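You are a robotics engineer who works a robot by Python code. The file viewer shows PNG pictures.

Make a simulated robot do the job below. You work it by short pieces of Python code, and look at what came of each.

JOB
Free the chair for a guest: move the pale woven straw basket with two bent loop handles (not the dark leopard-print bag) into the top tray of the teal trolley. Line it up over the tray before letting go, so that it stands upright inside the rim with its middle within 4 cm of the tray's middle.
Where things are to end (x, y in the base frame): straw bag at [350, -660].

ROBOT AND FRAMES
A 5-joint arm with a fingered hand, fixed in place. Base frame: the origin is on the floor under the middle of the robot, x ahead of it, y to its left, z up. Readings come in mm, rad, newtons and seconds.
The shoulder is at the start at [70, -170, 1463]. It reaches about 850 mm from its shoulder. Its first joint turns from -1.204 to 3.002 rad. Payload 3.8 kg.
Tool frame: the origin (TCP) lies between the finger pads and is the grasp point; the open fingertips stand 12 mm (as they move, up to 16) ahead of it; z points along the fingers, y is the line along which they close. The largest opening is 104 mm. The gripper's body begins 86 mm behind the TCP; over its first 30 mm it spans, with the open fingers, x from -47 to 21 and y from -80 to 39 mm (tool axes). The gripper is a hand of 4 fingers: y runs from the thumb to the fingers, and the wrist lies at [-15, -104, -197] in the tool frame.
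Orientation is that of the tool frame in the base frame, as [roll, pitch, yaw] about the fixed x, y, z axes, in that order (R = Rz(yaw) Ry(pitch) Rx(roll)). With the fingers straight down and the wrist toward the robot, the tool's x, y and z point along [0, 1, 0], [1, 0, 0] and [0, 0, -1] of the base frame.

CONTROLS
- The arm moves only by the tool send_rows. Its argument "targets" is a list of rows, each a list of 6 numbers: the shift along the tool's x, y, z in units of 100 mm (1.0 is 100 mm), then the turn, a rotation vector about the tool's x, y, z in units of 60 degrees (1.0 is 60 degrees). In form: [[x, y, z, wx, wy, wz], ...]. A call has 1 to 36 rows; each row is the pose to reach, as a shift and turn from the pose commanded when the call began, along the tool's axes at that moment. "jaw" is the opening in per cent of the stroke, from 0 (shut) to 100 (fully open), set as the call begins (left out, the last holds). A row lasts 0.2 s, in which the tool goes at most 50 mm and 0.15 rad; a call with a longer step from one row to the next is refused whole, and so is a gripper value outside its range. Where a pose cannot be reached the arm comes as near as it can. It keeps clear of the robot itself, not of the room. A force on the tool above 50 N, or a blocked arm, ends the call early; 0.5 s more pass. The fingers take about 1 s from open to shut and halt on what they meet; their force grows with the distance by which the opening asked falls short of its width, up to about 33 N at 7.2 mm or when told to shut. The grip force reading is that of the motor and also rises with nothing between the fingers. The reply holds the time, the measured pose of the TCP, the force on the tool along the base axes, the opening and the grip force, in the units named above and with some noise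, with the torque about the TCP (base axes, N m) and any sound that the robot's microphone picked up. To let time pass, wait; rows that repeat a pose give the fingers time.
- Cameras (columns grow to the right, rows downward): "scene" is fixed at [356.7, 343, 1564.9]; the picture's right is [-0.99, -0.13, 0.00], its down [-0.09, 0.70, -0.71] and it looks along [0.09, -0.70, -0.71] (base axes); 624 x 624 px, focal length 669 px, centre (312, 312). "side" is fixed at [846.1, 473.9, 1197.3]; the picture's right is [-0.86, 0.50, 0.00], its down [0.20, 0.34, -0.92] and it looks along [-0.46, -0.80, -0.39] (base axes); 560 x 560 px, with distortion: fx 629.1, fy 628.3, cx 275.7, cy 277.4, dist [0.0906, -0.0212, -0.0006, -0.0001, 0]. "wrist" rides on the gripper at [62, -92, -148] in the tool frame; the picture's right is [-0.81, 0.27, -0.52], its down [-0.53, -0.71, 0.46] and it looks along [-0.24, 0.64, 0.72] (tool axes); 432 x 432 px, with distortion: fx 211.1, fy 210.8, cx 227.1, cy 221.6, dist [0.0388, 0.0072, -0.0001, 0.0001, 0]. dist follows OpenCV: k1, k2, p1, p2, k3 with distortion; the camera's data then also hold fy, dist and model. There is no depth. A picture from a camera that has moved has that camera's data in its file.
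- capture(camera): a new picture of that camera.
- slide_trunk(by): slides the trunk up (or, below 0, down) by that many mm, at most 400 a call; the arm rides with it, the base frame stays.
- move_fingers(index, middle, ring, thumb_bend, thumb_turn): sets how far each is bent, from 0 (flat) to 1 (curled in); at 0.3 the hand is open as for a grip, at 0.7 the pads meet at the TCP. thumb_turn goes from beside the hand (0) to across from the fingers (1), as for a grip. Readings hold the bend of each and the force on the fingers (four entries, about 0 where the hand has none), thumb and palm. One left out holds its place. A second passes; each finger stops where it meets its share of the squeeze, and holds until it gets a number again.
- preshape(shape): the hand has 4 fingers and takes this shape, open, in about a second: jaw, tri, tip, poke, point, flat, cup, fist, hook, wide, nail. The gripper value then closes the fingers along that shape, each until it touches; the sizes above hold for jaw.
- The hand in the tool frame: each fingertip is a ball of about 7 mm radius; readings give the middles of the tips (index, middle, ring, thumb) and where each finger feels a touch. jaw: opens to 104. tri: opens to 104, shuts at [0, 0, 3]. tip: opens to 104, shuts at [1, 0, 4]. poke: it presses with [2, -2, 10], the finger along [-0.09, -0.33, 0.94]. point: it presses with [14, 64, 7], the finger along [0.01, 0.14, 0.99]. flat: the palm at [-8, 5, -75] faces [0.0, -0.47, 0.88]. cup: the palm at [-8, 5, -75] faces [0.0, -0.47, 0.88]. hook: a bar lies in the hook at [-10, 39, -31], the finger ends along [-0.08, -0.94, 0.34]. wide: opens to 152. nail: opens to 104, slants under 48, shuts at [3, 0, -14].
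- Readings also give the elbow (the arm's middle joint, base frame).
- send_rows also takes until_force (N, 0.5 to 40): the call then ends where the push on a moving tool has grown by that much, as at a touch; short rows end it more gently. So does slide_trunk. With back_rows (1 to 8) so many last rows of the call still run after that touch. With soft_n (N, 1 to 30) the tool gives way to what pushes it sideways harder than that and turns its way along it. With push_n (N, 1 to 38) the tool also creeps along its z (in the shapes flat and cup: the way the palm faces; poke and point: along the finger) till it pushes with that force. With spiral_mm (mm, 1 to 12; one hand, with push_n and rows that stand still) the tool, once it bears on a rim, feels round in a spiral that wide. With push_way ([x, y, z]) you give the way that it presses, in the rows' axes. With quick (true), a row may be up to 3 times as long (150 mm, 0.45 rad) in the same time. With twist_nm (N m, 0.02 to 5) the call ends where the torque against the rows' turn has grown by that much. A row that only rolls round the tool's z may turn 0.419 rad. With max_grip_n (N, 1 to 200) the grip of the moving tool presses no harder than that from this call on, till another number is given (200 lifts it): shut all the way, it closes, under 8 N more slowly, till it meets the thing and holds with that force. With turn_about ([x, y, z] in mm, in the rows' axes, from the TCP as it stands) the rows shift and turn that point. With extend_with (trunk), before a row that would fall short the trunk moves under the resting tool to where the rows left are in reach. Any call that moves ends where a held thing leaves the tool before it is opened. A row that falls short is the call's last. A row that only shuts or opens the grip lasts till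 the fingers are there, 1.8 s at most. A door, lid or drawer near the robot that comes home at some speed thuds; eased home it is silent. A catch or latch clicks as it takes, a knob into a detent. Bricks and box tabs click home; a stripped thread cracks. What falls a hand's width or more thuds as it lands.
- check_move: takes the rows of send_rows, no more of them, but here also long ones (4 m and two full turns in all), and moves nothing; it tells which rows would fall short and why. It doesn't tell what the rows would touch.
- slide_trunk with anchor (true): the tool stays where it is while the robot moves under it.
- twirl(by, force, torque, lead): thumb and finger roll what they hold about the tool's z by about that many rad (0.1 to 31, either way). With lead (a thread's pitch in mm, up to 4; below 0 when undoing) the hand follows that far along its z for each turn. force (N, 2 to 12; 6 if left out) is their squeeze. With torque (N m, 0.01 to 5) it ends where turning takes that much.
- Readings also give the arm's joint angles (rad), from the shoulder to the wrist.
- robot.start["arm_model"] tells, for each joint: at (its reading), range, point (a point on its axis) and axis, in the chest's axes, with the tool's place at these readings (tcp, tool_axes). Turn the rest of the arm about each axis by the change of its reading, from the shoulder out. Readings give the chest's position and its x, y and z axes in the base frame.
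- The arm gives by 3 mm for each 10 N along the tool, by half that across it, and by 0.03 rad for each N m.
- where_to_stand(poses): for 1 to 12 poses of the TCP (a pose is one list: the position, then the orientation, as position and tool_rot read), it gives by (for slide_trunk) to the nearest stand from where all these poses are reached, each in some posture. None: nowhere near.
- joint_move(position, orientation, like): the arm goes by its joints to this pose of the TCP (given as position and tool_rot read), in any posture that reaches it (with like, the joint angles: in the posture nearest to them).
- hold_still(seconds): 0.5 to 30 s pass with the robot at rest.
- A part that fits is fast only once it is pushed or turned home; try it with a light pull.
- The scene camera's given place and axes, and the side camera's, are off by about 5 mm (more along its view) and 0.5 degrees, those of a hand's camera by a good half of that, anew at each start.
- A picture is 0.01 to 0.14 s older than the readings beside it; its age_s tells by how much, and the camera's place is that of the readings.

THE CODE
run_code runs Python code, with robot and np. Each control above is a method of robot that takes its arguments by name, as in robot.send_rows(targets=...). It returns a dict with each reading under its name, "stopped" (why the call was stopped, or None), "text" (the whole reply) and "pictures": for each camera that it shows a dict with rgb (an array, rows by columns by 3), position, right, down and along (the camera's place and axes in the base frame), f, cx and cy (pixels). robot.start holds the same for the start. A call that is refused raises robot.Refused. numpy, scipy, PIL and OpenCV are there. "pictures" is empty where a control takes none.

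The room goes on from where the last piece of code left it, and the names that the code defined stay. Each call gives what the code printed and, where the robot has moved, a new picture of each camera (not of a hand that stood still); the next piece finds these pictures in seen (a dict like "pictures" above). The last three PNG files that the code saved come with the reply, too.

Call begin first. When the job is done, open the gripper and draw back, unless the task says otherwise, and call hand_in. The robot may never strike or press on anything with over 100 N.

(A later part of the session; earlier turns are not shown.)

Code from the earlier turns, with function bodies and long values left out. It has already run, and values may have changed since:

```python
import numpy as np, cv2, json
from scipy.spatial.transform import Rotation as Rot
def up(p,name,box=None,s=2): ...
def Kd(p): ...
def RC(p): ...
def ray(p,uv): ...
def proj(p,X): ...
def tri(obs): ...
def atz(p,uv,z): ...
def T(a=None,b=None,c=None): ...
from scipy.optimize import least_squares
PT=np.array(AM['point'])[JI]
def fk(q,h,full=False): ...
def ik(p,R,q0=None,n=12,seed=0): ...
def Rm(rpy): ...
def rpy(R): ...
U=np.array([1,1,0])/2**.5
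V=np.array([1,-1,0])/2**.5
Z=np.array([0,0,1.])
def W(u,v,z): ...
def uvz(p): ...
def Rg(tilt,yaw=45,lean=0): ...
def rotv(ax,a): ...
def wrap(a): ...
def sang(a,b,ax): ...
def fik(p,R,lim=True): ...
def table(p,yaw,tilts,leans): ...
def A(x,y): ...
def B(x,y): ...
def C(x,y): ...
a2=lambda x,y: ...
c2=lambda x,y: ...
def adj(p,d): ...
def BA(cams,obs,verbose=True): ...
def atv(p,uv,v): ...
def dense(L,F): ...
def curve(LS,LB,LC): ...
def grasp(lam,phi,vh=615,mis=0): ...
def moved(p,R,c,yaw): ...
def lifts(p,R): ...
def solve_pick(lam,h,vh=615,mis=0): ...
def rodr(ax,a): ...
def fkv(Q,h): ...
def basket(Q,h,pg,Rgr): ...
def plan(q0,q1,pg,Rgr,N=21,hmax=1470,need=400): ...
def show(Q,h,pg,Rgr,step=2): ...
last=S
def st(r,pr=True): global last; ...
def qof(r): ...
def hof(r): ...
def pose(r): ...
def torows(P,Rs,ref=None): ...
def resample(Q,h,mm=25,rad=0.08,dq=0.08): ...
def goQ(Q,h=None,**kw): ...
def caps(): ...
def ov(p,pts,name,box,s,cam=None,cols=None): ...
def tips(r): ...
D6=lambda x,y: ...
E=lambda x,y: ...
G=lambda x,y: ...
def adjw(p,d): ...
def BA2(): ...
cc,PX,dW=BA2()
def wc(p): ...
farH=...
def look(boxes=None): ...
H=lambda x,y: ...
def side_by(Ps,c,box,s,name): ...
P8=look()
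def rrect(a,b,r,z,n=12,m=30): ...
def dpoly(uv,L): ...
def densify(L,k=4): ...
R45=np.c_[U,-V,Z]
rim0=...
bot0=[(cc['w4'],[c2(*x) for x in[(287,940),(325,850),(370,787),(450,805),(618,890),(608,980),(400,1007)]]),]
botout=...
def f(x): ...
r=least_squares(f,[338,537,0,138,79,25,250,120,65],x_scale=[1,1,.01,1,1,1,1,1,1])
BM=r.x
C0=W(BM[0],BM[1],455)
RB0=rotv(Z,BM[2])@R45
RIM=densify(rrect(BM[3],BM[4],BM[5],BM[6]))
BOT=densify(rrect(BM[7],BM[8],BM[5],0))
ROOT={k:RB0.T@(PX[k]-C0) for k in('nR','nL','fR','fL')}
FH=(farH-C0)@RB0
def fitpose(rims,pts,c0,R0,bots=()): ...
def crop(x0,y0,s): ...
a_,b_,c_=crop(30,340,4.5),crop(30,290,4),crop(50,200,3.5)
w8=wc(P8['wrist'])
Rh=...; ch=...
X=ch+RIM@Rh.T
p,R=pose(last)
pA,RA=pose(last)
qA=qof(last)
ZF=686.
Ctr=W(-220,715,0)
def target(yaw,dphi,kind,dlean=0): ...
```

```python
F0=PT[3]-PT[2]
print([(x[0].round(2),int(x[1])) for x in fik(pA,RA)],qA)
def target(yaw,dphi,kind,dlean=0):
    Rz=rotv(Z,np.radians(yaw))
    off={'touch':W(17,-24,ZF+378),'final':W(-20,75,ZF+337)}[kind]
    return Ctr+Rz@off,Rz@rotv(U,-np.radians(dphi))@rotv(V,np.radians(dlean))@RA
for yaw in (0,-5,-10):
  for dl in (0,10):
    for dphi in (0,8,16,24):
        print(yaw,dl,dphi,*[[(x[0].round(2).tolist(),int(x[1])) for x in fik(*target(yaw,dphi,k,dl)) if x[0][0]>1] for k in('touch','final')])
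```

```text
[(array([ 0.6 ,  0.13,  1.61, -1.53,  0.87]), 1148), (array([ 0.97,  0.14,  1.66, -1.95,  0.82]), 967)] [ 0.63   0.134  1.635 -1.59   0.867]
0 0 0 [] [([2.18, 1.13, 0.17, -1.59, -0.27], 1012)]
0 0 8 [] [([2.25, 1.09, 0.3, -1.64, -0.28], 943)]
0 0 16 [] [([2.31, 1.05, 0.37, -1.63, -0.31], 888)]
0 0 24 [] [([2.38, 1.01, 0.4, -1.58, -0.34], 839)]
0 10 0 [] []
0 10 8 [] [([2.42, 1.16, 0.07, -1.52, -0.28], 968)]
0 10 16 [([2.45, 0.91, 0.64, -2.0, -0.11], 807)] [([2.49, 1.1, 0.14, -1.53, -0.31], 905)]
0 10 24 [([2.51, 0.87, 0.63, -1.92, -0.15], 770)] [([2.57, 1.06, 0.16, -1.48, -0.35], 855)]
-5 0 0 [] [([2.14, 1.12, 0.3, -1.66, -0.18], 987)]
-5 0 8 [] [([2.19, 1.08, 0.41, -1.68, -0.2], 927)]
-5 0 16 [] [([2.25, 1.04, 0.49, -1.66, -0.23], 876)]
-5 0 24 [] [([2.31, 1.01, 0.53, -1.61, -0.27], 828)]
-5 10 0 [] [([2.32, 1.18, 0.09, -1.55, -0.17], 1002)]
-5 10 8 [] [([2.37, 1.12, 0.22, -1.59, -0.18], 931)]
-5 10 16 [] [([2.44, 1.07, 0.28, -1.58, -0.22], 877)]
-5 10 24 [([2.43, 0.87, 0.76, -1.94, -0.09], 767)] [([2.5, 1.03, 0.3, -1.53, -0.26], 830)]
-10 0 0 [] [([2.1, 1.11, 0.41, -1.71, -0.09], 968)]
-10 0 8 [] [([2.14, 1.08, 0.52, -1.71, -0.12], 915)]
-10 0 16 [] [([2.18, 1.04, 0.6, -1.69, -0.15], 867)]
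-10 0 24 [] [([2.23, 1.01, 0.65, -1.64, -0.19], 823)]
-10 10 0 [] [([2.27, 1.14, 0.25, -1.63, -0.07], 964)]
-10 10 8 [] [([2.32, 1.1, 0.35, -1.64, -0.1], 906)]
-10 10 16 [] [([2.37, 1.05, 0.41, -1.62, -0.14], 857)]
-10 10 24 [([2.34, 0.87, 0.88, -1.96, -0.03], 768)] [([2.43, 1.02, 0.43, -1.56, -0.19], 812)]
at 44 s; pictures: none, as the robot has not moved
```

```python
nearH=np.array([W(*x) for x in [(268,459,705),(265,457,735),(270,459,762),(283,461,780),(297,463,792),(325,464,801),(352,465,796),(375,465,781),(393,460,756),(408,456,722)]])
NH=(nearH-C0)@RB0
BP=np.vstack([RIM[::4],BOT[::4],(RIM[::4]+BOT[::4])/2,np.c_[np.linspace(-110,110,8),np.full(8,78),np.full(8,250)],densify(NH,2)])
tcpB=np.array([-20,-75,337.])
upH=W(0.111,-0.29,0.95);upH/=np.linalg.norm(upH)
RHang=rotv(np.cross(Z,upH)/np.linalg.norm(np.cross(Z,upH)),np.arccos(upH[2]))@R45
X=(BOT-tcpB)@RHang.T;i=X[:,2].argmin();corner=BOT[i];print('lowest',uvz(X[i]),corner,'v range',(X@V).min(),(X@V).max(),'u range',(X@U).min(),(X@U).max())
TR=np.vstack([W(-221,720,0)+densify(rrect(210,150,30,772),8)@R45.T]+[W(u,v,780)[None] for u in(-1,-441) for v in(590,850)])
def segd(P,a,b):
    d=b-a;t=np.clip((P-a)@d/(d@d),0,1);return np.linalg.norm(P-a-t[:,None]*d,axis=1).min()
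def clear(q,h,Rb):
    p,R,pts=fk(q,h,True);Xb=p+(BP-tcpB)@Rb.T
    cb=min(segd(Xb,pts[1],pts[2])-55,segd(Xb,pts[2],pts[3])-50)
    ct=min(segd(TR,pts[1],pts[2])-55,segd(TR,pts[2],pts[3])-50)
    return round(cb),round(ct)
def RH(yaw,dphi,dl): return rotv(Z,np.radians(yaw))@rotv(U,-np.radians(dphi))@rotv(V,np.radians(dl))@RA
Ctr=W(-221,721,ZF)
def ptouch(yaw):
    Rz=rotv(Z,np.radians(yaw));return Ctr+Rz@(R45@corner+RHang@(tcpB-corner))
print(uvz(ptouch(0)))
for yaw in (10,0,-10):
  for dl in (0,10,20):
    for dphi in (0,10,20,30):
        s=[x for x in fik(ptouch(yaw),RH(yaw,dphi,dl)) if x[0][0]>1]
        if s: print(yaw,dl,dphi,s[0][0].round(2),int(s[0][1]),clear(s[0][0],s[0][1],rotv(Z,np.radians(yaw))@RHang))
```

```text
lowest [ 102.5  -44.7 -380.2] [123.29  76.39   0.  ] v range -51.084946315298076 103.78584501087957 u range -158.95680955343153 121.37129315615725
[-200.2  689.3 1066.2]
10 0 30 [ 2.54  0.86  0.62 -1.92 -0.35] 767 (25, 189)
10 10 20 [ 2.62  0.92  0.42 -1.94 -0.26] 809 (35, 222)
10 10 30 [ 2.73  0.88  0.35 -1.81 -0.31] 764 (39, 211)
10 20 10 [ 2.68  1.    0.23 -1.94 -0.15] 855 (47, 250)
10 20 20 [ 2.79  0.96  0.17 -1.83 -0.2 ] 814 (48, 238)
10 20 30 [ 2.91  0.94  0.08 -1.7  -0.28] 777 (52, 229)
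0 0 30 [ 2.36  0.86  0.88 -1.96 -0.23] 765 (16, 158)
0 10 20 [ 2.48  0.89  0.65 -1.97 -0.12] 788 (24, 191)
0 10 30 [ 2.56  0.84  0.61 -1.86 -0.18] 741 (29, 177)
0 20 10 [ 2.59  0.93  0.43 -1.96  0.  ] 813 (36, 220)
0 20 20 [ 2.67  0.89  0.39 -1.85 -0.06] 771 (40, 206)
0 20 30 [ 2.77  0.85  0.32 -1.72 -0.14] 729 (45, 198)
-10 0 30 [ 2.17  0.88  1.12 -1.99 -0.09] 779 (9, 128)
-10 10 20 [ 2.31  0.88  0.88 -2.    0.01] 785 (15, 162)
-10 10 30 [ 2.37  0.84  0.89 -1.9  -0.06] 742 (20, 144)
-10 20 10 [ 2.45  0.9   0.65 -1.99  0.14] 792 (27, 188)
-10 20 20 [ 2.51  0.86  0.65 -1.89  0.07] 751 (30, 172)
-10 20 30 [ 2.58  0.82  0.61 -1.77 -0.02] 709 (35, 161)
at 44 s; pictures: none, as the robot has not moved
```

```python
def decomp(R):
    D=R45.T@(R@RA.T)@R45      # axes: x=U, y=-V
    e=Rot.from_matrix(D).as_euler('ZXY',degrees=True)
    return e[...,0],-e[...,1],-e[...,2]
print(decomp(RH(5,20,10)))
sB=[x for x in fik(ptouch(0),RH(0,22,13)) if x[0][0]>1][0];qB,hB=sB[0],sB[1];print(qB,hB)
def plan2(q0,q1,N=25):
    def f(x):
        Q=np.vstack([q0,x.reshape(-1,5),q1]);p,R,pts=fkv(Q,1128);y,dp,dl=decomp(R);cu,cv=p@U,p@V
        vmax=np.interp(cu,[-150,-30,280,318],[720,595,595,617])
        r=[np.diff(Q,axis=0).ravel()*3,np.diff(Q,2,axis=0).ravel()*15,y*.04,dp*.02,dl*.03,np.maximum(0,dp-22)*.5,np.maximum(0,-dp-3)*.5,np.maximum(0,np.abs(dl)-13)*.5,
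           np.maximum(0,cv-vmax)*.1,np.diff(p[:,:2],axis=0).ravel()*.02,np.diff(p,2,axis=0).ravel()*.03,
           np.maximum(0,-1.91-Q[:,3])*40,np.maximum(0,0.35-Q[:,2])*20]
        return np.concatenate(r)
    r=least_squares(f,np.linspace(q0,q1,N)[1:-1].ravel(),max_nfev=80)
    return np.vstack([q0,r.x.reshape(-1,5),q1]),r.cost
QC,c=plan2(qA,qB);print(c)
p,R,pts=fkv(QC,1128);y,dp,dl=decomp(R)
for i in range(len(QC)): print(i,QC[i].round(2),uvz(p[i]).round(),'yaw %.0f phi %.0f lean %.0f'%(y[i],dp[i],dl[i]),clear(QC[i],1128,rotv(Z,np.radians(y[i]))@RHang))
```

```text
(array(5.), np.float64(20.000000000000004), np.float64(10.000000000000004))
[ 2.551  0.876  0.568 -1.917 -0.117] 773.2050372827455
11.147095465264243
0 [ 0.63  0.13  1.64 -1.59  0.87] [318. 615. 851.] yaw 0 phi -0 lean -0 (161, 196)
1 [ 0.77  0.1   1.57 -1.68  0.86] [343. 617. 901.] yaw 1 phi -2 lean 1 (152, 208)
2 [ 0.91  0.08  1.51 -1.76  0.85] [363. 618. 955.] yaw 2 phi -3 lean 1 (140, 228)
3 [ 1.05  0.06  1.43 -1.82  0.84] [ 378.  617. 1012.] yaw 3 phi -3 lean 2 (124, 255)
4 [ 1.2   0.05  1.35 -1.87  0.83] [ 387.  617. 1071.] yaw 4 phi -3 lean 3 (110, 289)
5 [ 1.34  0.04  1.26 -1.9   0.82] [ 391.  617. 1131.] yaw 4 phi -2 lean 4 (98, 326)
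6 [ 1.48  0.04  1.16 -1.91  0.81] [ 388.  618. 1191.] yaw 5 phi -0 lean 5 (89, 364)
7 [ 1.62  0.05  1.06 -1.91  0.79] [ 379.  617. 1248.] yaw 5 phi 2 lean 6 (82, 401)
8 [ 1.76  0.07  0.96 -1.91  0.77] [ 363.  615. 1302.] yaw 5 phi 3 lean 7 (76, 432)
9 [ 1.89  0.09  0.86 -1.91  0.75] [ 342.  611. 1352.] yaw 5 phi 5 lean 7 (71, 456)
10 [ 2.01  0.11  0.76 -1.91  0.71] [ 316.  605. 1396.] yaw 5 phi 6 lean 8 (66, 470)
11 [ 2.12  0.14  0.68 -1.91  0.67] [ 286.  599. 1434.] yaw 6 phi 8 lean 9 (63, 478)
12 [ 2.23  0.17  0.6  -1.91  0.62] [ 249.  595. 1467.] yaw 6 phi 9 lean 9 (59, 481)
13 [ 2.32  0.22  0.53 -1.91  0.57] [ 208.  593. 1493.] yaw 6 phi 11 lean 10 (57, 481)
14 [ 2.41  0.27  0.47 -1.91  0.5 ] [ 166.  591. 1514.] yaw 7 phi 12 lean 11 (52, 481)
15 [ 2.49  0.32  0.43 -1.91  0.43] [ 122.  590. 1531.] yaw 8 phi 14 lean 11 (44, 481)
16 [ 2.56  0.37  0.39 -1.91  0.36] [  78.  589. 1542.] yaw 8 phi 17 lean 12 (38, 481)
17 [ 2.62  0.43  0.37 -1.91  0.28] [  36.  591. 1547.] yaw 9 phi 19 lean 13 (32, 481)
18 [ 2.67  0.49  0.36 -1.91  0.2 ] [  -5.  597. 1545.] yaw 10 phi 21 lean 13 (28, 481)
19 [ 2.68  0.55  0.37 -1.91  0.12] [ -42.  610. 1534.] yaw 10 phi 22 lean 13 (26, 481)
20 [ 2.67  0.62  0.38 -1.91  0.06] [ -72.  629. 1513.] yaw 9 phi 22 lean 13 (26, 481)
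21 [ 2.65  0.68  0.41 -1.91  0.01] [-102.  649. 1490.] yaw 8 phi 22 lean 13 (27, 481)
22 [ 2.62  0.75  0.46 -1.91 -0.04] [-133.  666. 1467.] yaw 6 phi 22 lean 13 (29, 480)
23 [ 2.58  0.81  0.51 -1.91 -0.08] [-166.  680. 1444.] yaw 3 phi 22 lean 13 (29, 477)
24 [ 2.55  0.88  0.57 -1.92 -0.12] [-200.  689. 1421.] yaw -0 phi 22 lean 13 (29, 472)
at 44 s; pictures: none, as the robot has not moved
```

```python
from scipy.interpolate import CubicSpline
def eased(Q,s0,s1,n):
    cs=CubicSpline(np.arange(len(Q)),Q);t=np.linspace(0,1,n+1)[1:];return cs(s0+(s1-s0)*(1-np.cos(np.pi*t))/2)
st(robot.slide_trunk(by=160));st(robot.slide_trunk(by=175));print(last['finger forces'],last['touch'])
```

```text
t 46.9 stop None p [ 660.5 -210.3 1010. ] [ 318.3  615.7 1010. ] rpy [-3.058 -0.42   0.784] 
  q [ 0.628  0.134  1.635 -1.588  0.867] h 1287.8 F [-0.1, -0.7, -4.6] T [-0.01, -0.02, 0.03] w 0.1 g 13.7
t 49.5 stop None p [ 660.1 -209.8 1184.4] [ 318.4  615.1 1184.4] rpy [-3.058 -0.42   0.784] 
  q [ 0.628  0.134  1.637 -1.588  0.867] h 1461.5 F [0.0, -0.4, -4.3] T [0.0, 0.0, 0.0] w 0.1 g 14.8
[4.7, 0.1, 0.7, 0.0, 0.5, 0.0] [[6.8, 3.4, -11.4], None, [-33.2, 14.0, -14.8], [0.3, -4.2, -16.0]]
at 50 s; pictures: scene, wrist, side
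```

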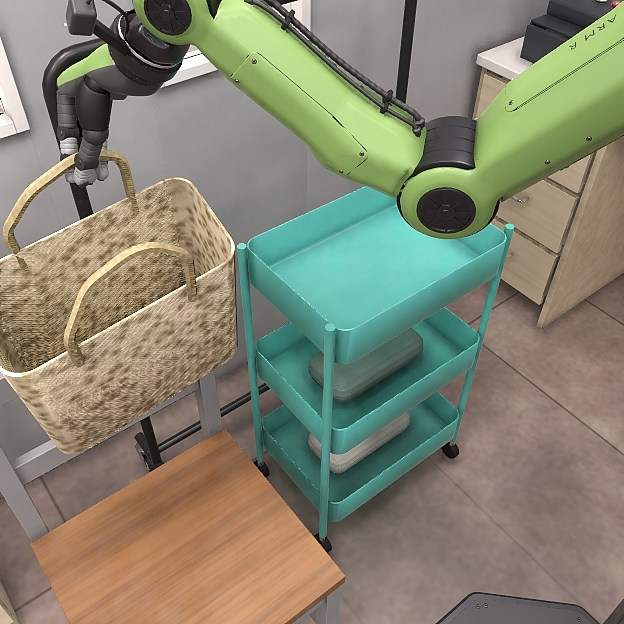

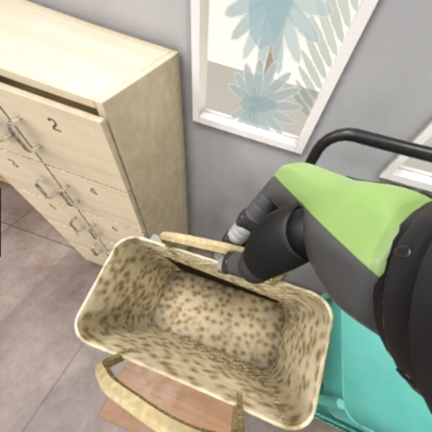

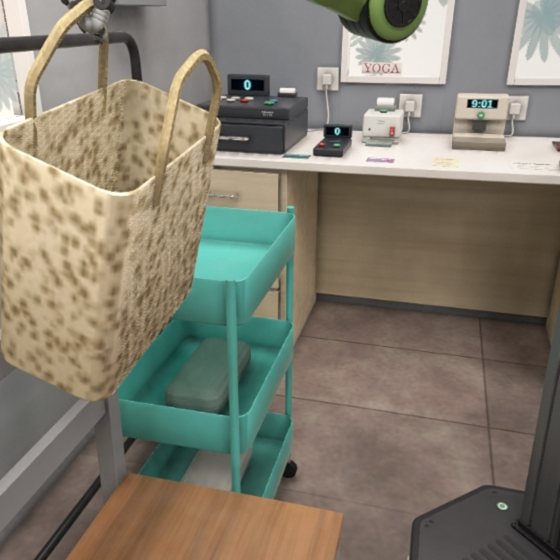

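```python
def leg(Q,**kw):
    p,R,_=fkv(np.array(Q),hof(last));rows=torows(p,R)
    t=robot.check_move(targets=rows)['text'].split('\n')[0];print(t)
    if 'every row is in reach' not in t: return False
    r=st(robot.send_rows(targets=rows,**kw));print('  want q',Q[-1],'p',p[-1].round(1),'ff',r['finger forces']);return r['stopped'] is None
if leg(eased(QC,0,4,22)):
    st(robot.slide_trunk(by=-150))
```

```text
every row is in reach
t 55.0 stop None p [ 709.  -163.  1405.8] [ 386.1  616.6 1405.8] rpy [-3.004 -0.474  0.82 ] 
  q [ 1.199  0.047  1.356 -1.874  0.84 ] h 1461.6 F [0.7, -0.3, -4.6] T [-0.01, 0.01, 0.0] w 0.1 g 14.3
  want q [ 1.199  0.047  1.347 -1.868  0.835] p [ 710.3 -162.7 1405.1] ff [4.0, 0.0, 0.5, 0.1, 0.3, 0.0]
t 57.5 stop None p [ 710.6 -162.3 1258.7] [ 387.7  617.2 1258.7] rpy [-3.004 -0.474  0.82 ] 
  q [ 1.199  0.047  1.353 -1.873  0.84 ] h 1313.1 F [0.6, -0.4, -4.0] T [-0.01, -0.05, 0.0] w 0.1 g 13.5
at 57 s; pictures: scene, wrist, side
```

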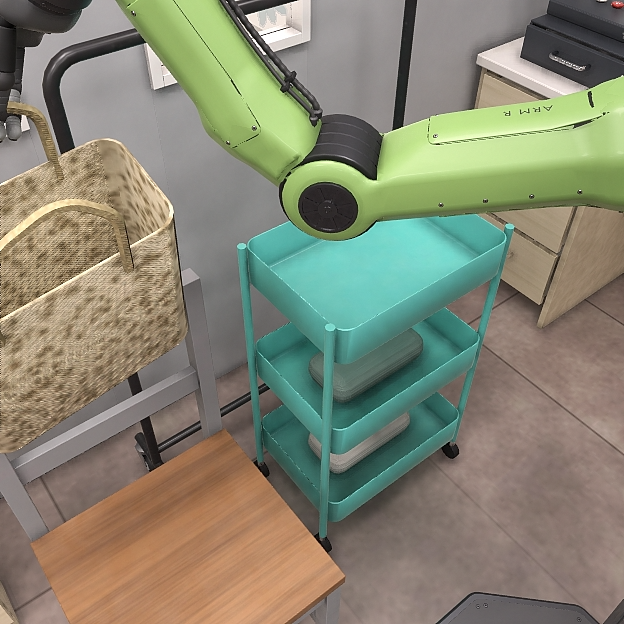

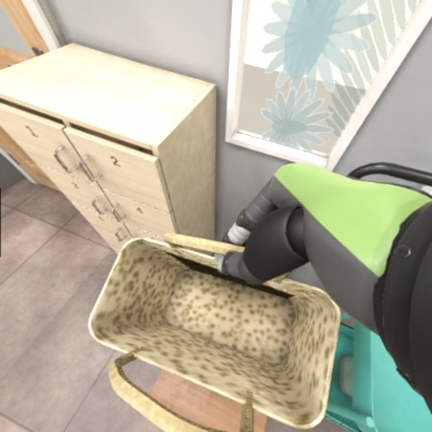

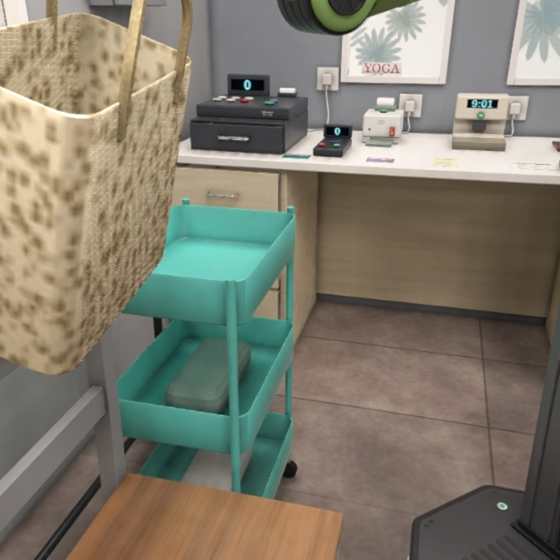

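```python
if leg(eased(QC,4,8,22),max_grip_n=12):
    st(robot.slide_trunk(by=-225))
    if leg(eased(QC,8,12,22)):
        st(robot.slide_trunk(by=-135))
print(last['finger forces'],last['touch'],last['fingertips'])
```

```text
every row is in reach
t 62.2 stop None p [ 693.  -178.4 1486. ] [ 363.9  616.2 1486. ] rpy [-3.123 -0.537  0.903] 
  q [ 1.756  0.068  0.962 -1.915  0.775] h 1313.1 F [-1.1, 0.2, -4.2] T [0.02, 0.0, -0.04] w 0.1 g 12.0
  want q [ 1.757  0.068  0.957 -1.911  0.773] p [ 692.1 -178.2 1488.5] ff [4.8, 0.1, 0.6, 0.1, 0.6, 0.0]
t 65.4 stop None p [ 691.7 -178.1 1262.7] [ 363.2  615.  1262.7] rpy [-3.124 -0.537  0.903] 
  q [ 1.761  0.068  0.953 -1.911  0.773] h 1086.8 F [-0.2, 0.1, -5.7] T [0.02, 0.0, 0.02] w 0.1 g 12.5
every row is in reach
t 70.0 stop None p [ 597.7 -245.8 1427.1] [ 248.8  596.4 1427.1] rpy [ 3.037 -0.571  0.996] 
  q [ 2.246  0.171  0.557 -1.892  0.62 ] h 1086.9 F [0.4, -0.4, -5.4] T [0.0, -0.03, -0.01] w 0.1 g 11.7
  want q [ 2.228  0.172  0.598 -1.91   0.623] p [ 596.8 -245.1 1426.7] ff [4.8, 0.0, 0.6, 0.1, 0.9, 0.1]
t 72.2 stop None p [ 598.1 -244.2 1292.5] [ 250.2  595.6 1292.5] rpy [ 3.036 -0.571  0.994] 
  q [ 2.229  0.173  0.592 -1.909  0.62 ] h 954.1 F [-0.5, 0.4, -4.5] T [0.01, -0.04, 0.0] w 0.1 g 12.1
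[2.3, 0.0, 1.3, 0.2, 0.7, 0.1] [[7.0, 2.3, -11.6], None, [-31.8, 9.5, -19.3], [0.4, -5.5, -16.1]] [[5.9, 3.2, 4.5], [-10.7, -2.9, 2.7], [-27.5, -1.5, -1.7], [-1.3, -4.5, 2.3]]
at 72 s; pictures: scene, wrist, side
```

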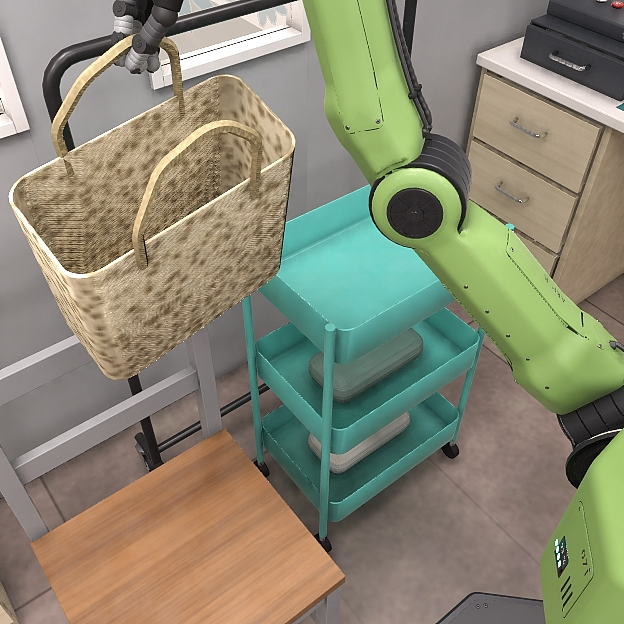

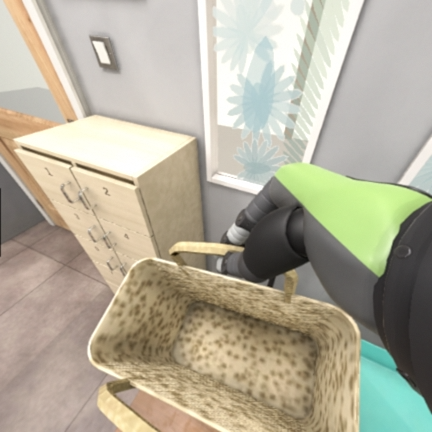

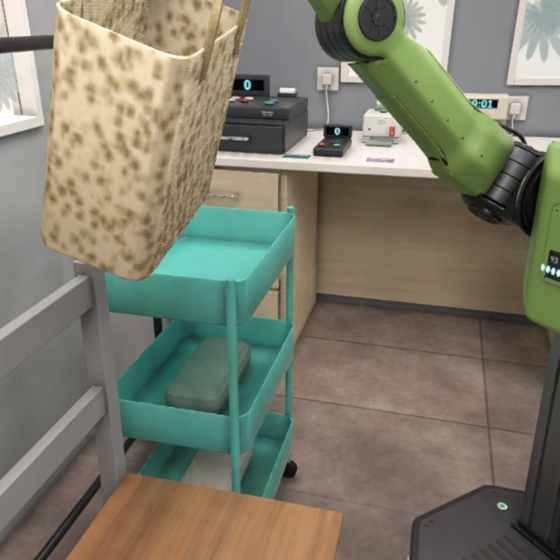

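```python
leg(eased(QC,12,18,30))
print(last['finger forces'],last['touch'],last['fingertips'])
```

```text
every row is in reach
t 79.3 stop None p [ 417.2 -426.6 1372.1] [  -6.6  596.7 1372.1] rpy [ 2.778 -0.597  1.218] 
  q [ 2.665  0.487  0.368 -1.913  0.195] h 954.0 F [-0.1, -0.5, -5.3] T [-0.04, -0.02, 0.0] w 0.1 g 11.9
  want q [ 2.665  0.486  0.363 -1.912  0.198] p [ 418.6 -425.3 1372.3] ff [12.1, 0.0, 2.7, 0.1, 17.6, 0.0]
[12.1, 0.0, 2.7, 0.1, 17.6, 0.0] [[8.9, -0.3, -2.0], None, [-30.9, 7.3, -19.2], [1.2, -4.1, -5.4]] [[8.8, 0.7, 4.0], [-10.7, -2.9, 2.7], [-27.0, -3.2, -0.1], [0.0, -5.1, 3.0]]
at 79 s; pictures: scene, wrist, side
```

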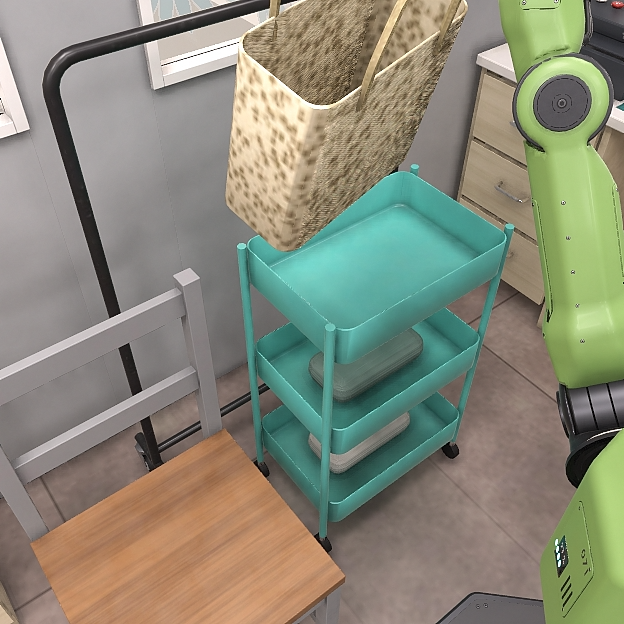

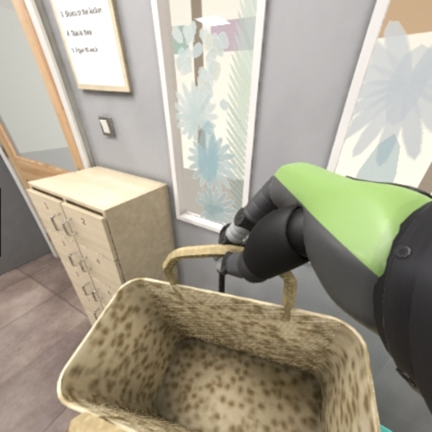

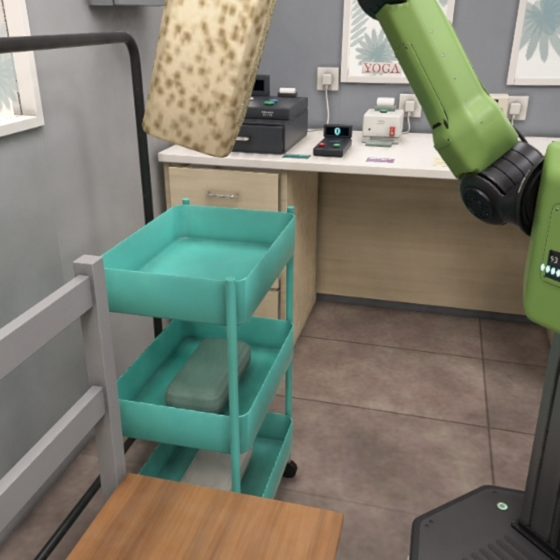

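```python
P9=dict(seen)
side_by([P8,P9],'wrist',(170,200,290,310),6,'a.png')
r=st(robot.hold_still(seconds=0.6));print(r['finger forces'],r['touch'],r['fingertips'],r['bend'])
```

```text
t 79.9 stop None p [ 417.1 -426.6 1372.2] [  -6.7  596.6 1372.2] rpy [ 2.778 -0.597  1.218] 
  q [ 2.665  0.487  0.367 -1.913  0.195] h 954.0 F [0.3, -0.1, -4.1] T [0.04, -0.05, 0.01] w 0.1 g 12.2
[1.2, 0.0, 2.2, 0.0, 19.5, 0.0] [[9.7, 1.2, -11.9], None, [-31.1, 8.0, -18.9], [1.4, -3.8, -4.4]] [[9.1, 0.2, 3.5], [-10.7, -2.9, 2.7], [-27.5, -2.3, -0.5], [0.0, -5.1, 3.0]] [0.71, 0.72, 0.73, 0.7, 1.0]
at 80 s; pictures: scene, wrist, side, a.png
```

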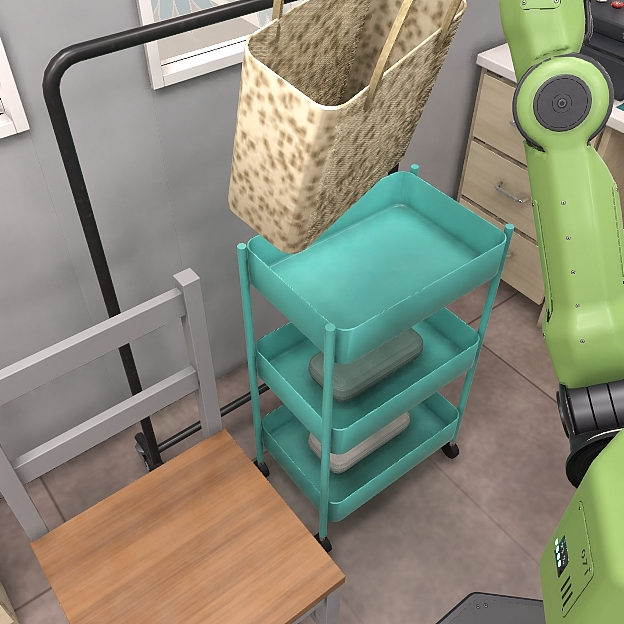

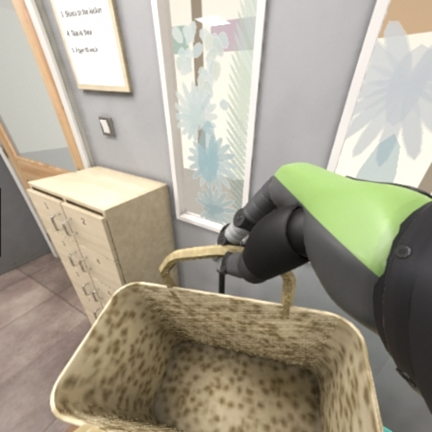

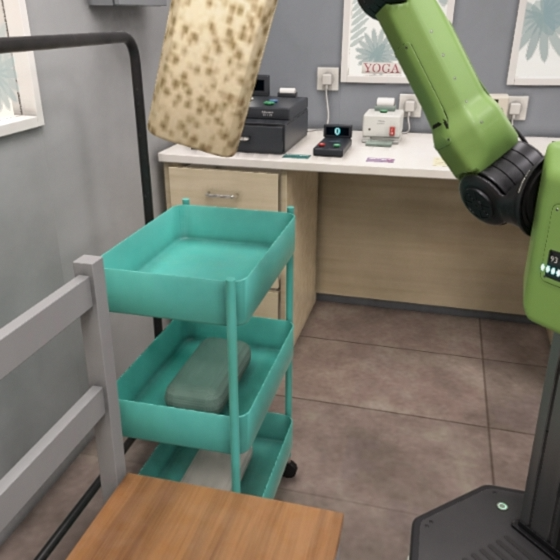

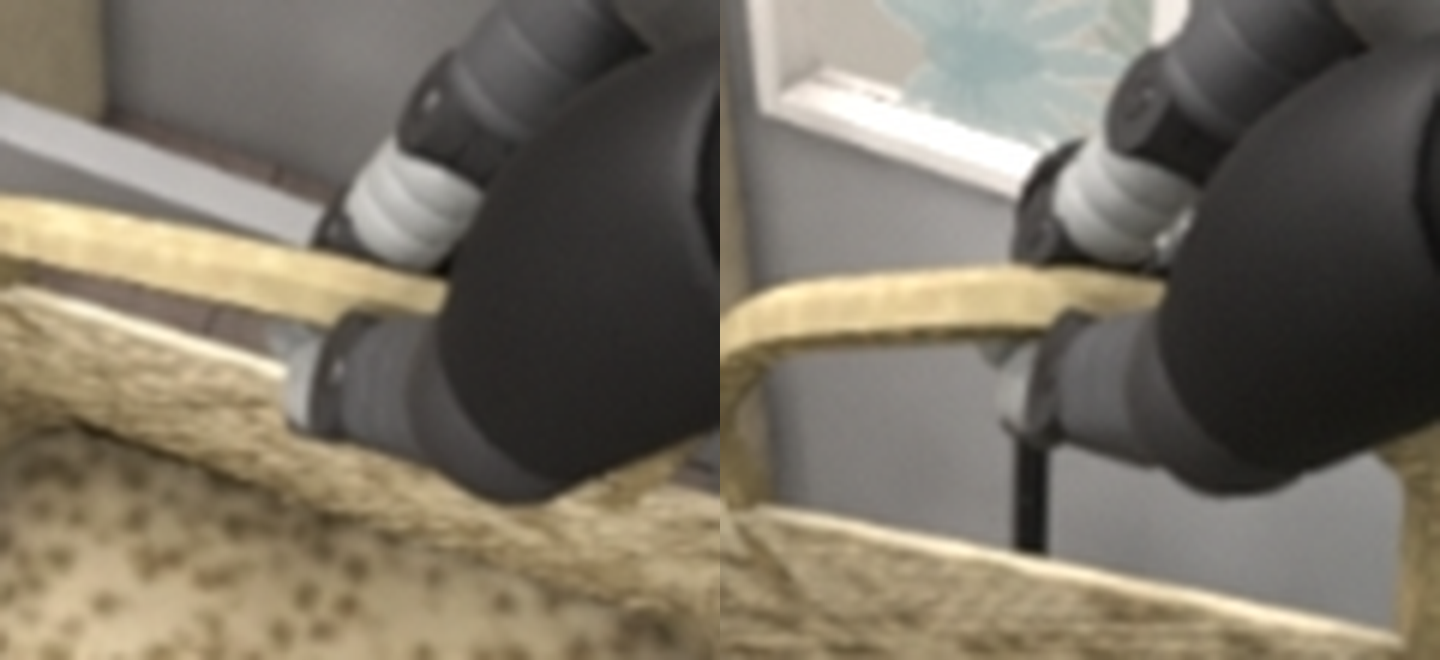

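```python
if leg(eased(QC,18,24,30)):
    r=st(robot.hold_still(seconds=3));print(r['finger forces'],r['touch'],r['fingertips'])
P10=caps();up(P10['scene'],'a.png',(220,0,560,380),3);up(P10['side'],'b.png',(80,0,380,330),3.4)
```

```text
every row is in reach
t 86.4 stop None p [ 346.8 -628.6 1246.8] [-199.3  689.7 1246.8] rpy [ 2.76  -0.596  1.055] 
  q [ 2.548  0.874  0.569 -1.916 -0.112] h 954.7 F [-1.2, -0.5, -4.6] T [0.0, -0.04, 0.03] w 0.1 g 12.3
  want q [ 2.551  0.876  0.568 -1.917 -0.117] p [ 345.8 -629.  1248.1] ff [1.5, 0.0, 0.0, 0.0, 0.4, 0.0]
t 89.4 stop None p [ 346.7 -628.5 1247.1] [-199.3  689.6 1247.1] rpy [ 2.757 -0.597  1.056] 
  q [ 2.548  0.874  0.569 -1.916 -0.112] h 954.7 F [0.3, -0.2, -5.5] T [0.02, -0.05, 0.02] w 0.1 g 11.6
[8.6, 0.1, 0.5, 0.0, 3.3, 0.0] [[4.8, -1.7, -12.5], None, [-30.6, 9.3, -17.5], [-0.6, -9.1, -15.3]] [[4.8, -0.2, 3.1], [-11.4, -1.9, 4.1], [-27.5, -0.1, -0.8], [-2.5, -7.9, 4.0]]
at 89 s; pictures: scene, wrist, side, a.png, b.png
```

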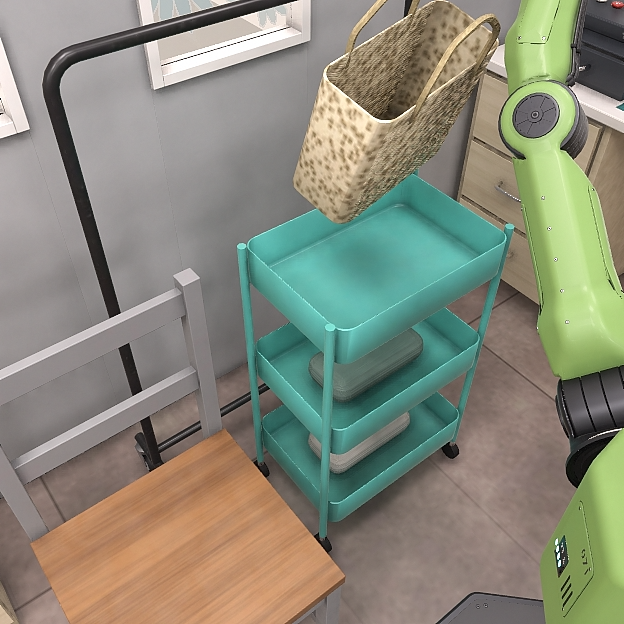

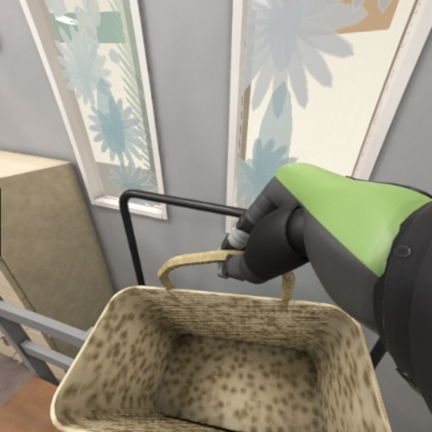

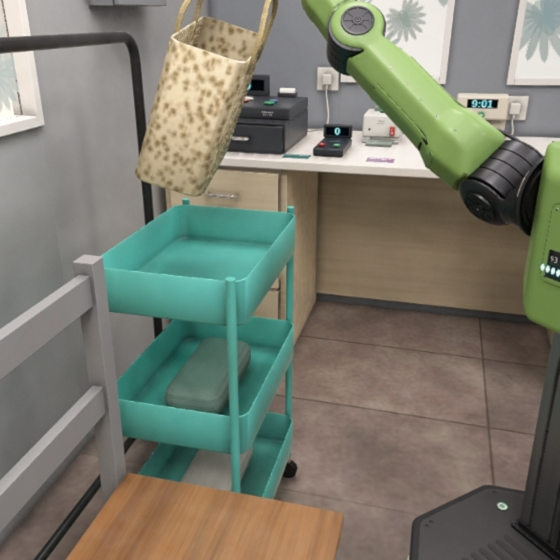

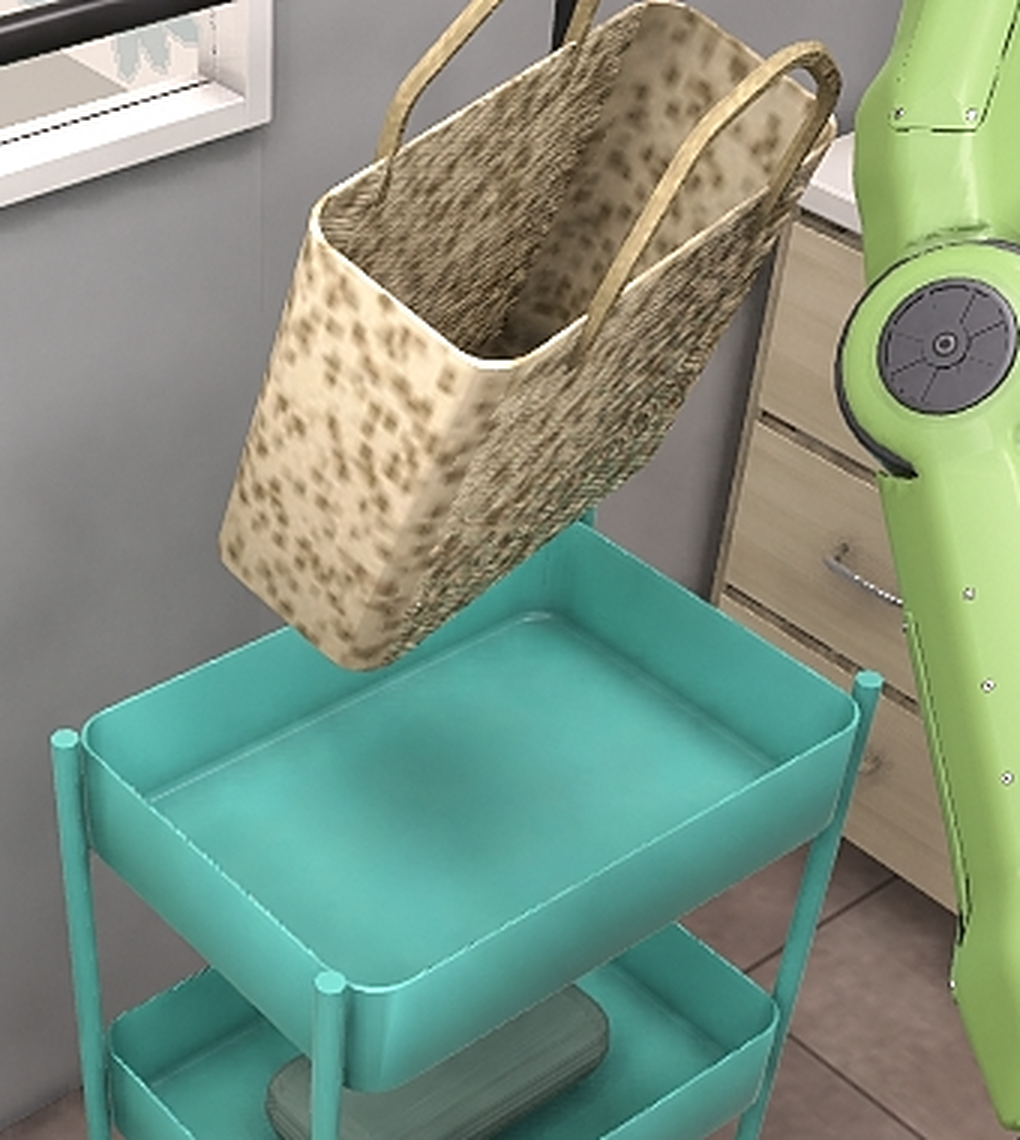

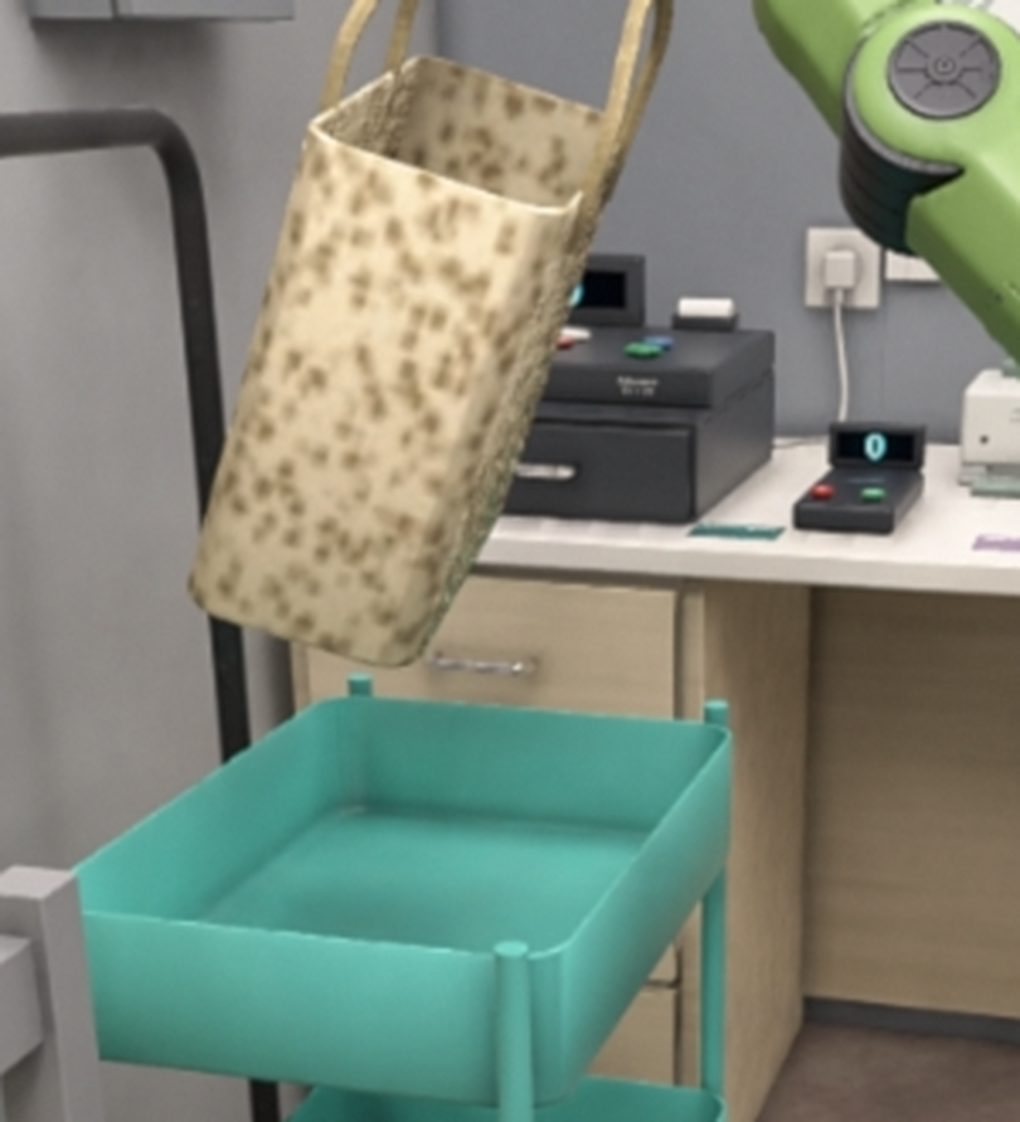

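```python
a_,b_=crop(220,0,3),crop(80,0,3.4);w10=wc(P10['wrist']);p,R=pose(last)
ch,Rh=fitpose([(cc['sc'],[a_(*x) for x in[(314,218),(345,186),(480,99),(670,3),(740,44),(700,240),(550,341),(495,366),(390,298)]]),
 (cc['sd'],[b_(*x) for x in[(312,127),(360,93),(420,58),(520,89),(555,209),(440,176)]]),
 (w10,[np.array(x)-.5 for x in[(53,408),(80,354),(130,287),(230,295),(320,304),(357,325),(378,385)]])],
 [(cc['sc'],'nR',a_(762,232)),(cc['sc'],'nL',a_(578,368)),(cc['sc'],'fL',a_(383,202))],
 p-RHang@tcpB,RHang,[(cc['sc'],[a_(280,620),a_(360,669),a_(500,576),a_(600,500)]),(cc['sd'],[b_(250,626),b_(330,654),b_(400,666)])])
X=ch+(BOT*[1,.86,1])@Rh.T;print('bottom',(X@U).min().round(),(X@U).max().round(),(X@V).min().round(),(X@V).max().round(),X[:,2].min().round(),X[:,2].max().round())
print('TCP in basket',Rh.T@(p-ch))
# tray rim and floor
rimS=[E(*x) for x in[(98,368),(200,300),(450,189),(645,110),(800,194),(1000,338),(750,497),(430,664),(250,533)]]
rimD=[G(*x) for x in[(250,275),(700,175),(860,338),(400,469),(965,207)]]
flS=[E(*x) for x in[(200,430),(400,330),(550,257),(700,268),(850,369)]];flD=[G(*x) for x in[(600,314),(800,330),(350,385)]]
def f(x):
    c=W(x[0],x[1],0);Rr=rotv(Z,x[2])@R45;L=c+densify(rrect(x[3],x[4],x[5],x[6]))@Rr.T;L2_=c+densify(rrect(x[3]-3,x[4]-3,x[5],x[7]))@Rr.T
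    return np.r_[dpoly(np.array(rimS),proj(cc['sc'],L)),dpoly(np.array(rimD),proj(cc['sd'],L)),dpoly(np.array(flS),proj(cc['sc'],L2_)),dpoly(np.array(flD),proj(cc['sd'],L2_))]
r=least_squares(f,[-221,720,0,210,150,30,770,690],x_scale=[1,1,.01,1,1,1,1,1]);TM=r.x;print(TM,np.abs(r.fun).max(),W(TM[0],TM[1],0))
```

```text
bottom centre [-212.3  739.7  916.1] up [ 0.051 -0.323  0.945] yaw 8.6 squash 0.80 err 5.6
bottom -358.0 -67.0 659.0 820.0 883.0 949.0
TCP in basket [-14.202 -58.167 329.664]
[-217.358  718.052    0.006  211.124  147.942   35.328  773.629  687.588] 1.6017500666971074 [ 354.044 -661.435    0.   ]
at 89 s; pictures: none, as the robot has not moved
```

```python
pB,RB=pose(last)
ctrue=ch+Rh@np.array([0,15,0.]);tcpB=Rh.T@(pB-ctrue);print(tcpB)
X=ctrue+BOT@Rh.T;i=X[:,2].argmin();corner=BOT[i];print('lowest',uvz(X[i]),corner)
ZF=688.;Ctr=W(-218,716,ZF)
yawB=np.degrees(np.arctan2(Rh[1,0],Rh[0,0]))-45
def land(dy):
    Rz=rotv(Z,np.radians(dy));R0=Rz@Rh;Rf=rotv(Z,np.radians(yawB+dy))@R45
    K=Ctr+Rf@corner
    # edge-flat pose: pure roll about the basket's x axis
    roll=np.arctan2(-R0[2,1],R0[2,2]);Re=Rf@rotv([1,0,0],-roll)
    out=[(K+R0@(tcpB-corner),R0)]
    for t in np.linspace(0,1,6):
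        Rt=Rf@rotv([1,0,0],-roll*(1-t));out.append((K+Rt@(tcpB-corner),Rt))
    return out
for dy in (0,-4):
    L=land(dy);print([uvz(x[0]).round().tolist() for x in L])
    for dphi,dl in((22,13),(24,14),(26,15)):
        s=[x for x in fik(L[0][0],RH(dy,dphi,dl)) if x[0][0]>1]
        if s: print(' touch',dy,dphi,dl,s[0][0].round(2),int(s[0][1]),clear(s[0][0],s[0][1],L[0][1]))
    for yy,dphi,dl in((0,22,13),(0,15,5),(-4,15,5),(0,10,0),(3,12,0)):
        s=[x for x in fik(L[-1][0],RH(yy,dphi,dl)) if x[0][0]>1]
        if s: print(' final',yy,dphi,dl,s[0][0].round(2),int(s[0][1]),clear(s[0][0],s[0][1],L[-1][1]))
```

```text
[-14.202 -73.167 329.664]
lowest [-111.   635.2  874.8] [119.417  77.834   0.   ]
[[-200.0, 676.0, 1060.0], [-238.0, 681.0, 1048.0], [-234.0, 704.0, 1045.0], [-231.0, 726.0, 1040.0], [-228.0, 748.0, 1034.0], [-224.0, 770.0, 1027.0], [-221.0, 790.0, 1018.0]]
 touch 0 22 13 [ 2.55  0.86  0.62 -1.97 -0.1 ] 759 (18, 183)
 touch 0 24 14 [ 2.58  0.86  0.59 -1.93 -0.11] 748 (20, 183)
 touch 0 26 15 [ 2.62  0.85  0.55 -1.9  -0.12] 737 (23, 183)
 final 0 22 13 [ 2.6   1.05  0.09 -1.47 -0.3 ] 851 (56, 226)
 final 0 15 5 [ 2.38  1.04  0.27 -1.6  -0.26] 878 (57, 227)
 final -4 15 5 [ 2.33  1.02  0.37 -1.63 -0.19] 861 (51, 209)
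 final 0 10 0 [ 2.25  1.04  0.35 -1.66 -0.25] 907 (59, 235)
 final 3 12 0 [ 2.3   1.04  0.3  -1.63 -0.31] 906 (61, 240)
[[-197.0, 677.0, 1060.0], [-235.0, 680.0, 1048.0], [-233.0, 703.0, 1045.0], [-232.0, 725.0, 1040.0], [-230.0, 747.0, 1034.0], [-228.0, 769.0, 1027.0], [-226.0, 790.0, 1018.0]]
 touch -4 22 13 [ 2.48  0.86  0.72 -1.98 -0.05] 755 (14, 171)
 touch -4 24 14 [ 2.52  0.85  0.69 -1.95 -0.06] 744 (17, 170)
 touch -4 26 15 [ 2.55  0.84  0.66 -1.91 -0.07] 732 (19, 169)
 final 0 22 13 [ 2.6   1.07  0.09 -1.47 -0.31] 855 (59, 228)
 final 0 15 5 [ 2.39  1.05  0.27 -1.59 -0.27] 882 (59, 229)
 final -4 15 5 [ 2.33  1.03  0.37 -1.62 -0.2 ] 865 (53, 211)
 final 0 10 0 [ 2.25  1.05  0.34 -1.66 -0.26] 911 (61, 238)
 final 3 12 0 [ 2.31  1.05  0.29 -1.63 -0.32] 910 (64, 243)
at 89 s; pictures: none, as the robot has not moved
```

```python
def solve(p,yaw,dphi,dl):
    s=[x for x in fik(p,RH(yaw,dphi,dl)) if x[0][0]>1];return s[0][0],s[0][1]
q1_,h1_=solve(W(-200,681,1060),-1,23,13);print(q1_,h1_)
if leg(eased(np.linspace(qof(last),q1_,3),0,2,10)):
    z=last['position'][2];st(robot.slide_trunk(by=1150-z))
    st(robot.slide_trunk(by=-55,until_force=3));r=st(robot.hold_still(seconds=1.5));print(r['finger forces'],r['fingertips'])
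```

```text
[ 2.542  0.863  0.624 -1.943 -0.104] 756.5871658504038
every row is in reach
t 91.9 stop None p [ 339.2 -623.  1258.6] [-200.7  680.4 1258.6] rpy [ 2.735 -0.589  1.059] 
  q [ 2.545  0.86   0.621 -1.944 -0.105] h 954.7 F [-0.4, 0.1, -4.6] T [0.01, -0.01, 0.0] w 0.1 g 11.5
  want q [ 2.542  0.863  0.624 -1.943 -0.104] p [ 340.1 -623.  1259.2] ff [5.6, 0.0, 0.3, 0.0, 1.5, 0.1]
t 93.7 stop None p [ 340.6 -621.5 1150.4] [-198.6  680.3 1150.4] rpy [ 2.733 -0.591  1.058] 
  q [ 2.546  0.86   0.62  -1.939 -0.105] h 845.6 F [-0.3, 0.8, -4.0] T [0.0, -0.05, -0.03] w 0.1 g 12.0
t 97.8 stop None p [ 339.4 -623.3 1095.3] [-200.7  680.7 1095.3] rpy [ 2.735 -0.589  1.058] 
  q [ 2.546  0.86   0.621 -1.943 -0.105] h 790.5 F [0.6, 0.0, -4.6] T [0.01, -0.05, 0.01] w 0.1 g 12.3
t 99.3 stop None p [ 339.4 -623.6 1094.9] [-201.   680.9 1094.9] rpy [ 2.735 -0.589  1.058] 
  q [ 2.545  0.862  0.621 -1.944 -0.105] h 790.5 F [0.0, 1.0, -3.8] T [-0.05, -0.05, -0.01] w 0.1 g 11.6
[5.3, 0.1, 0.2, 0.0, 1.0, 0.0] [[3.1, 0.4, 2.6], [-10.4, -1.3, 3.8], [-27.5, -0.1, -0.8], [-3.8, -6.7, 3.6]]
at 99 s; pictures: scene, wrist, side
```

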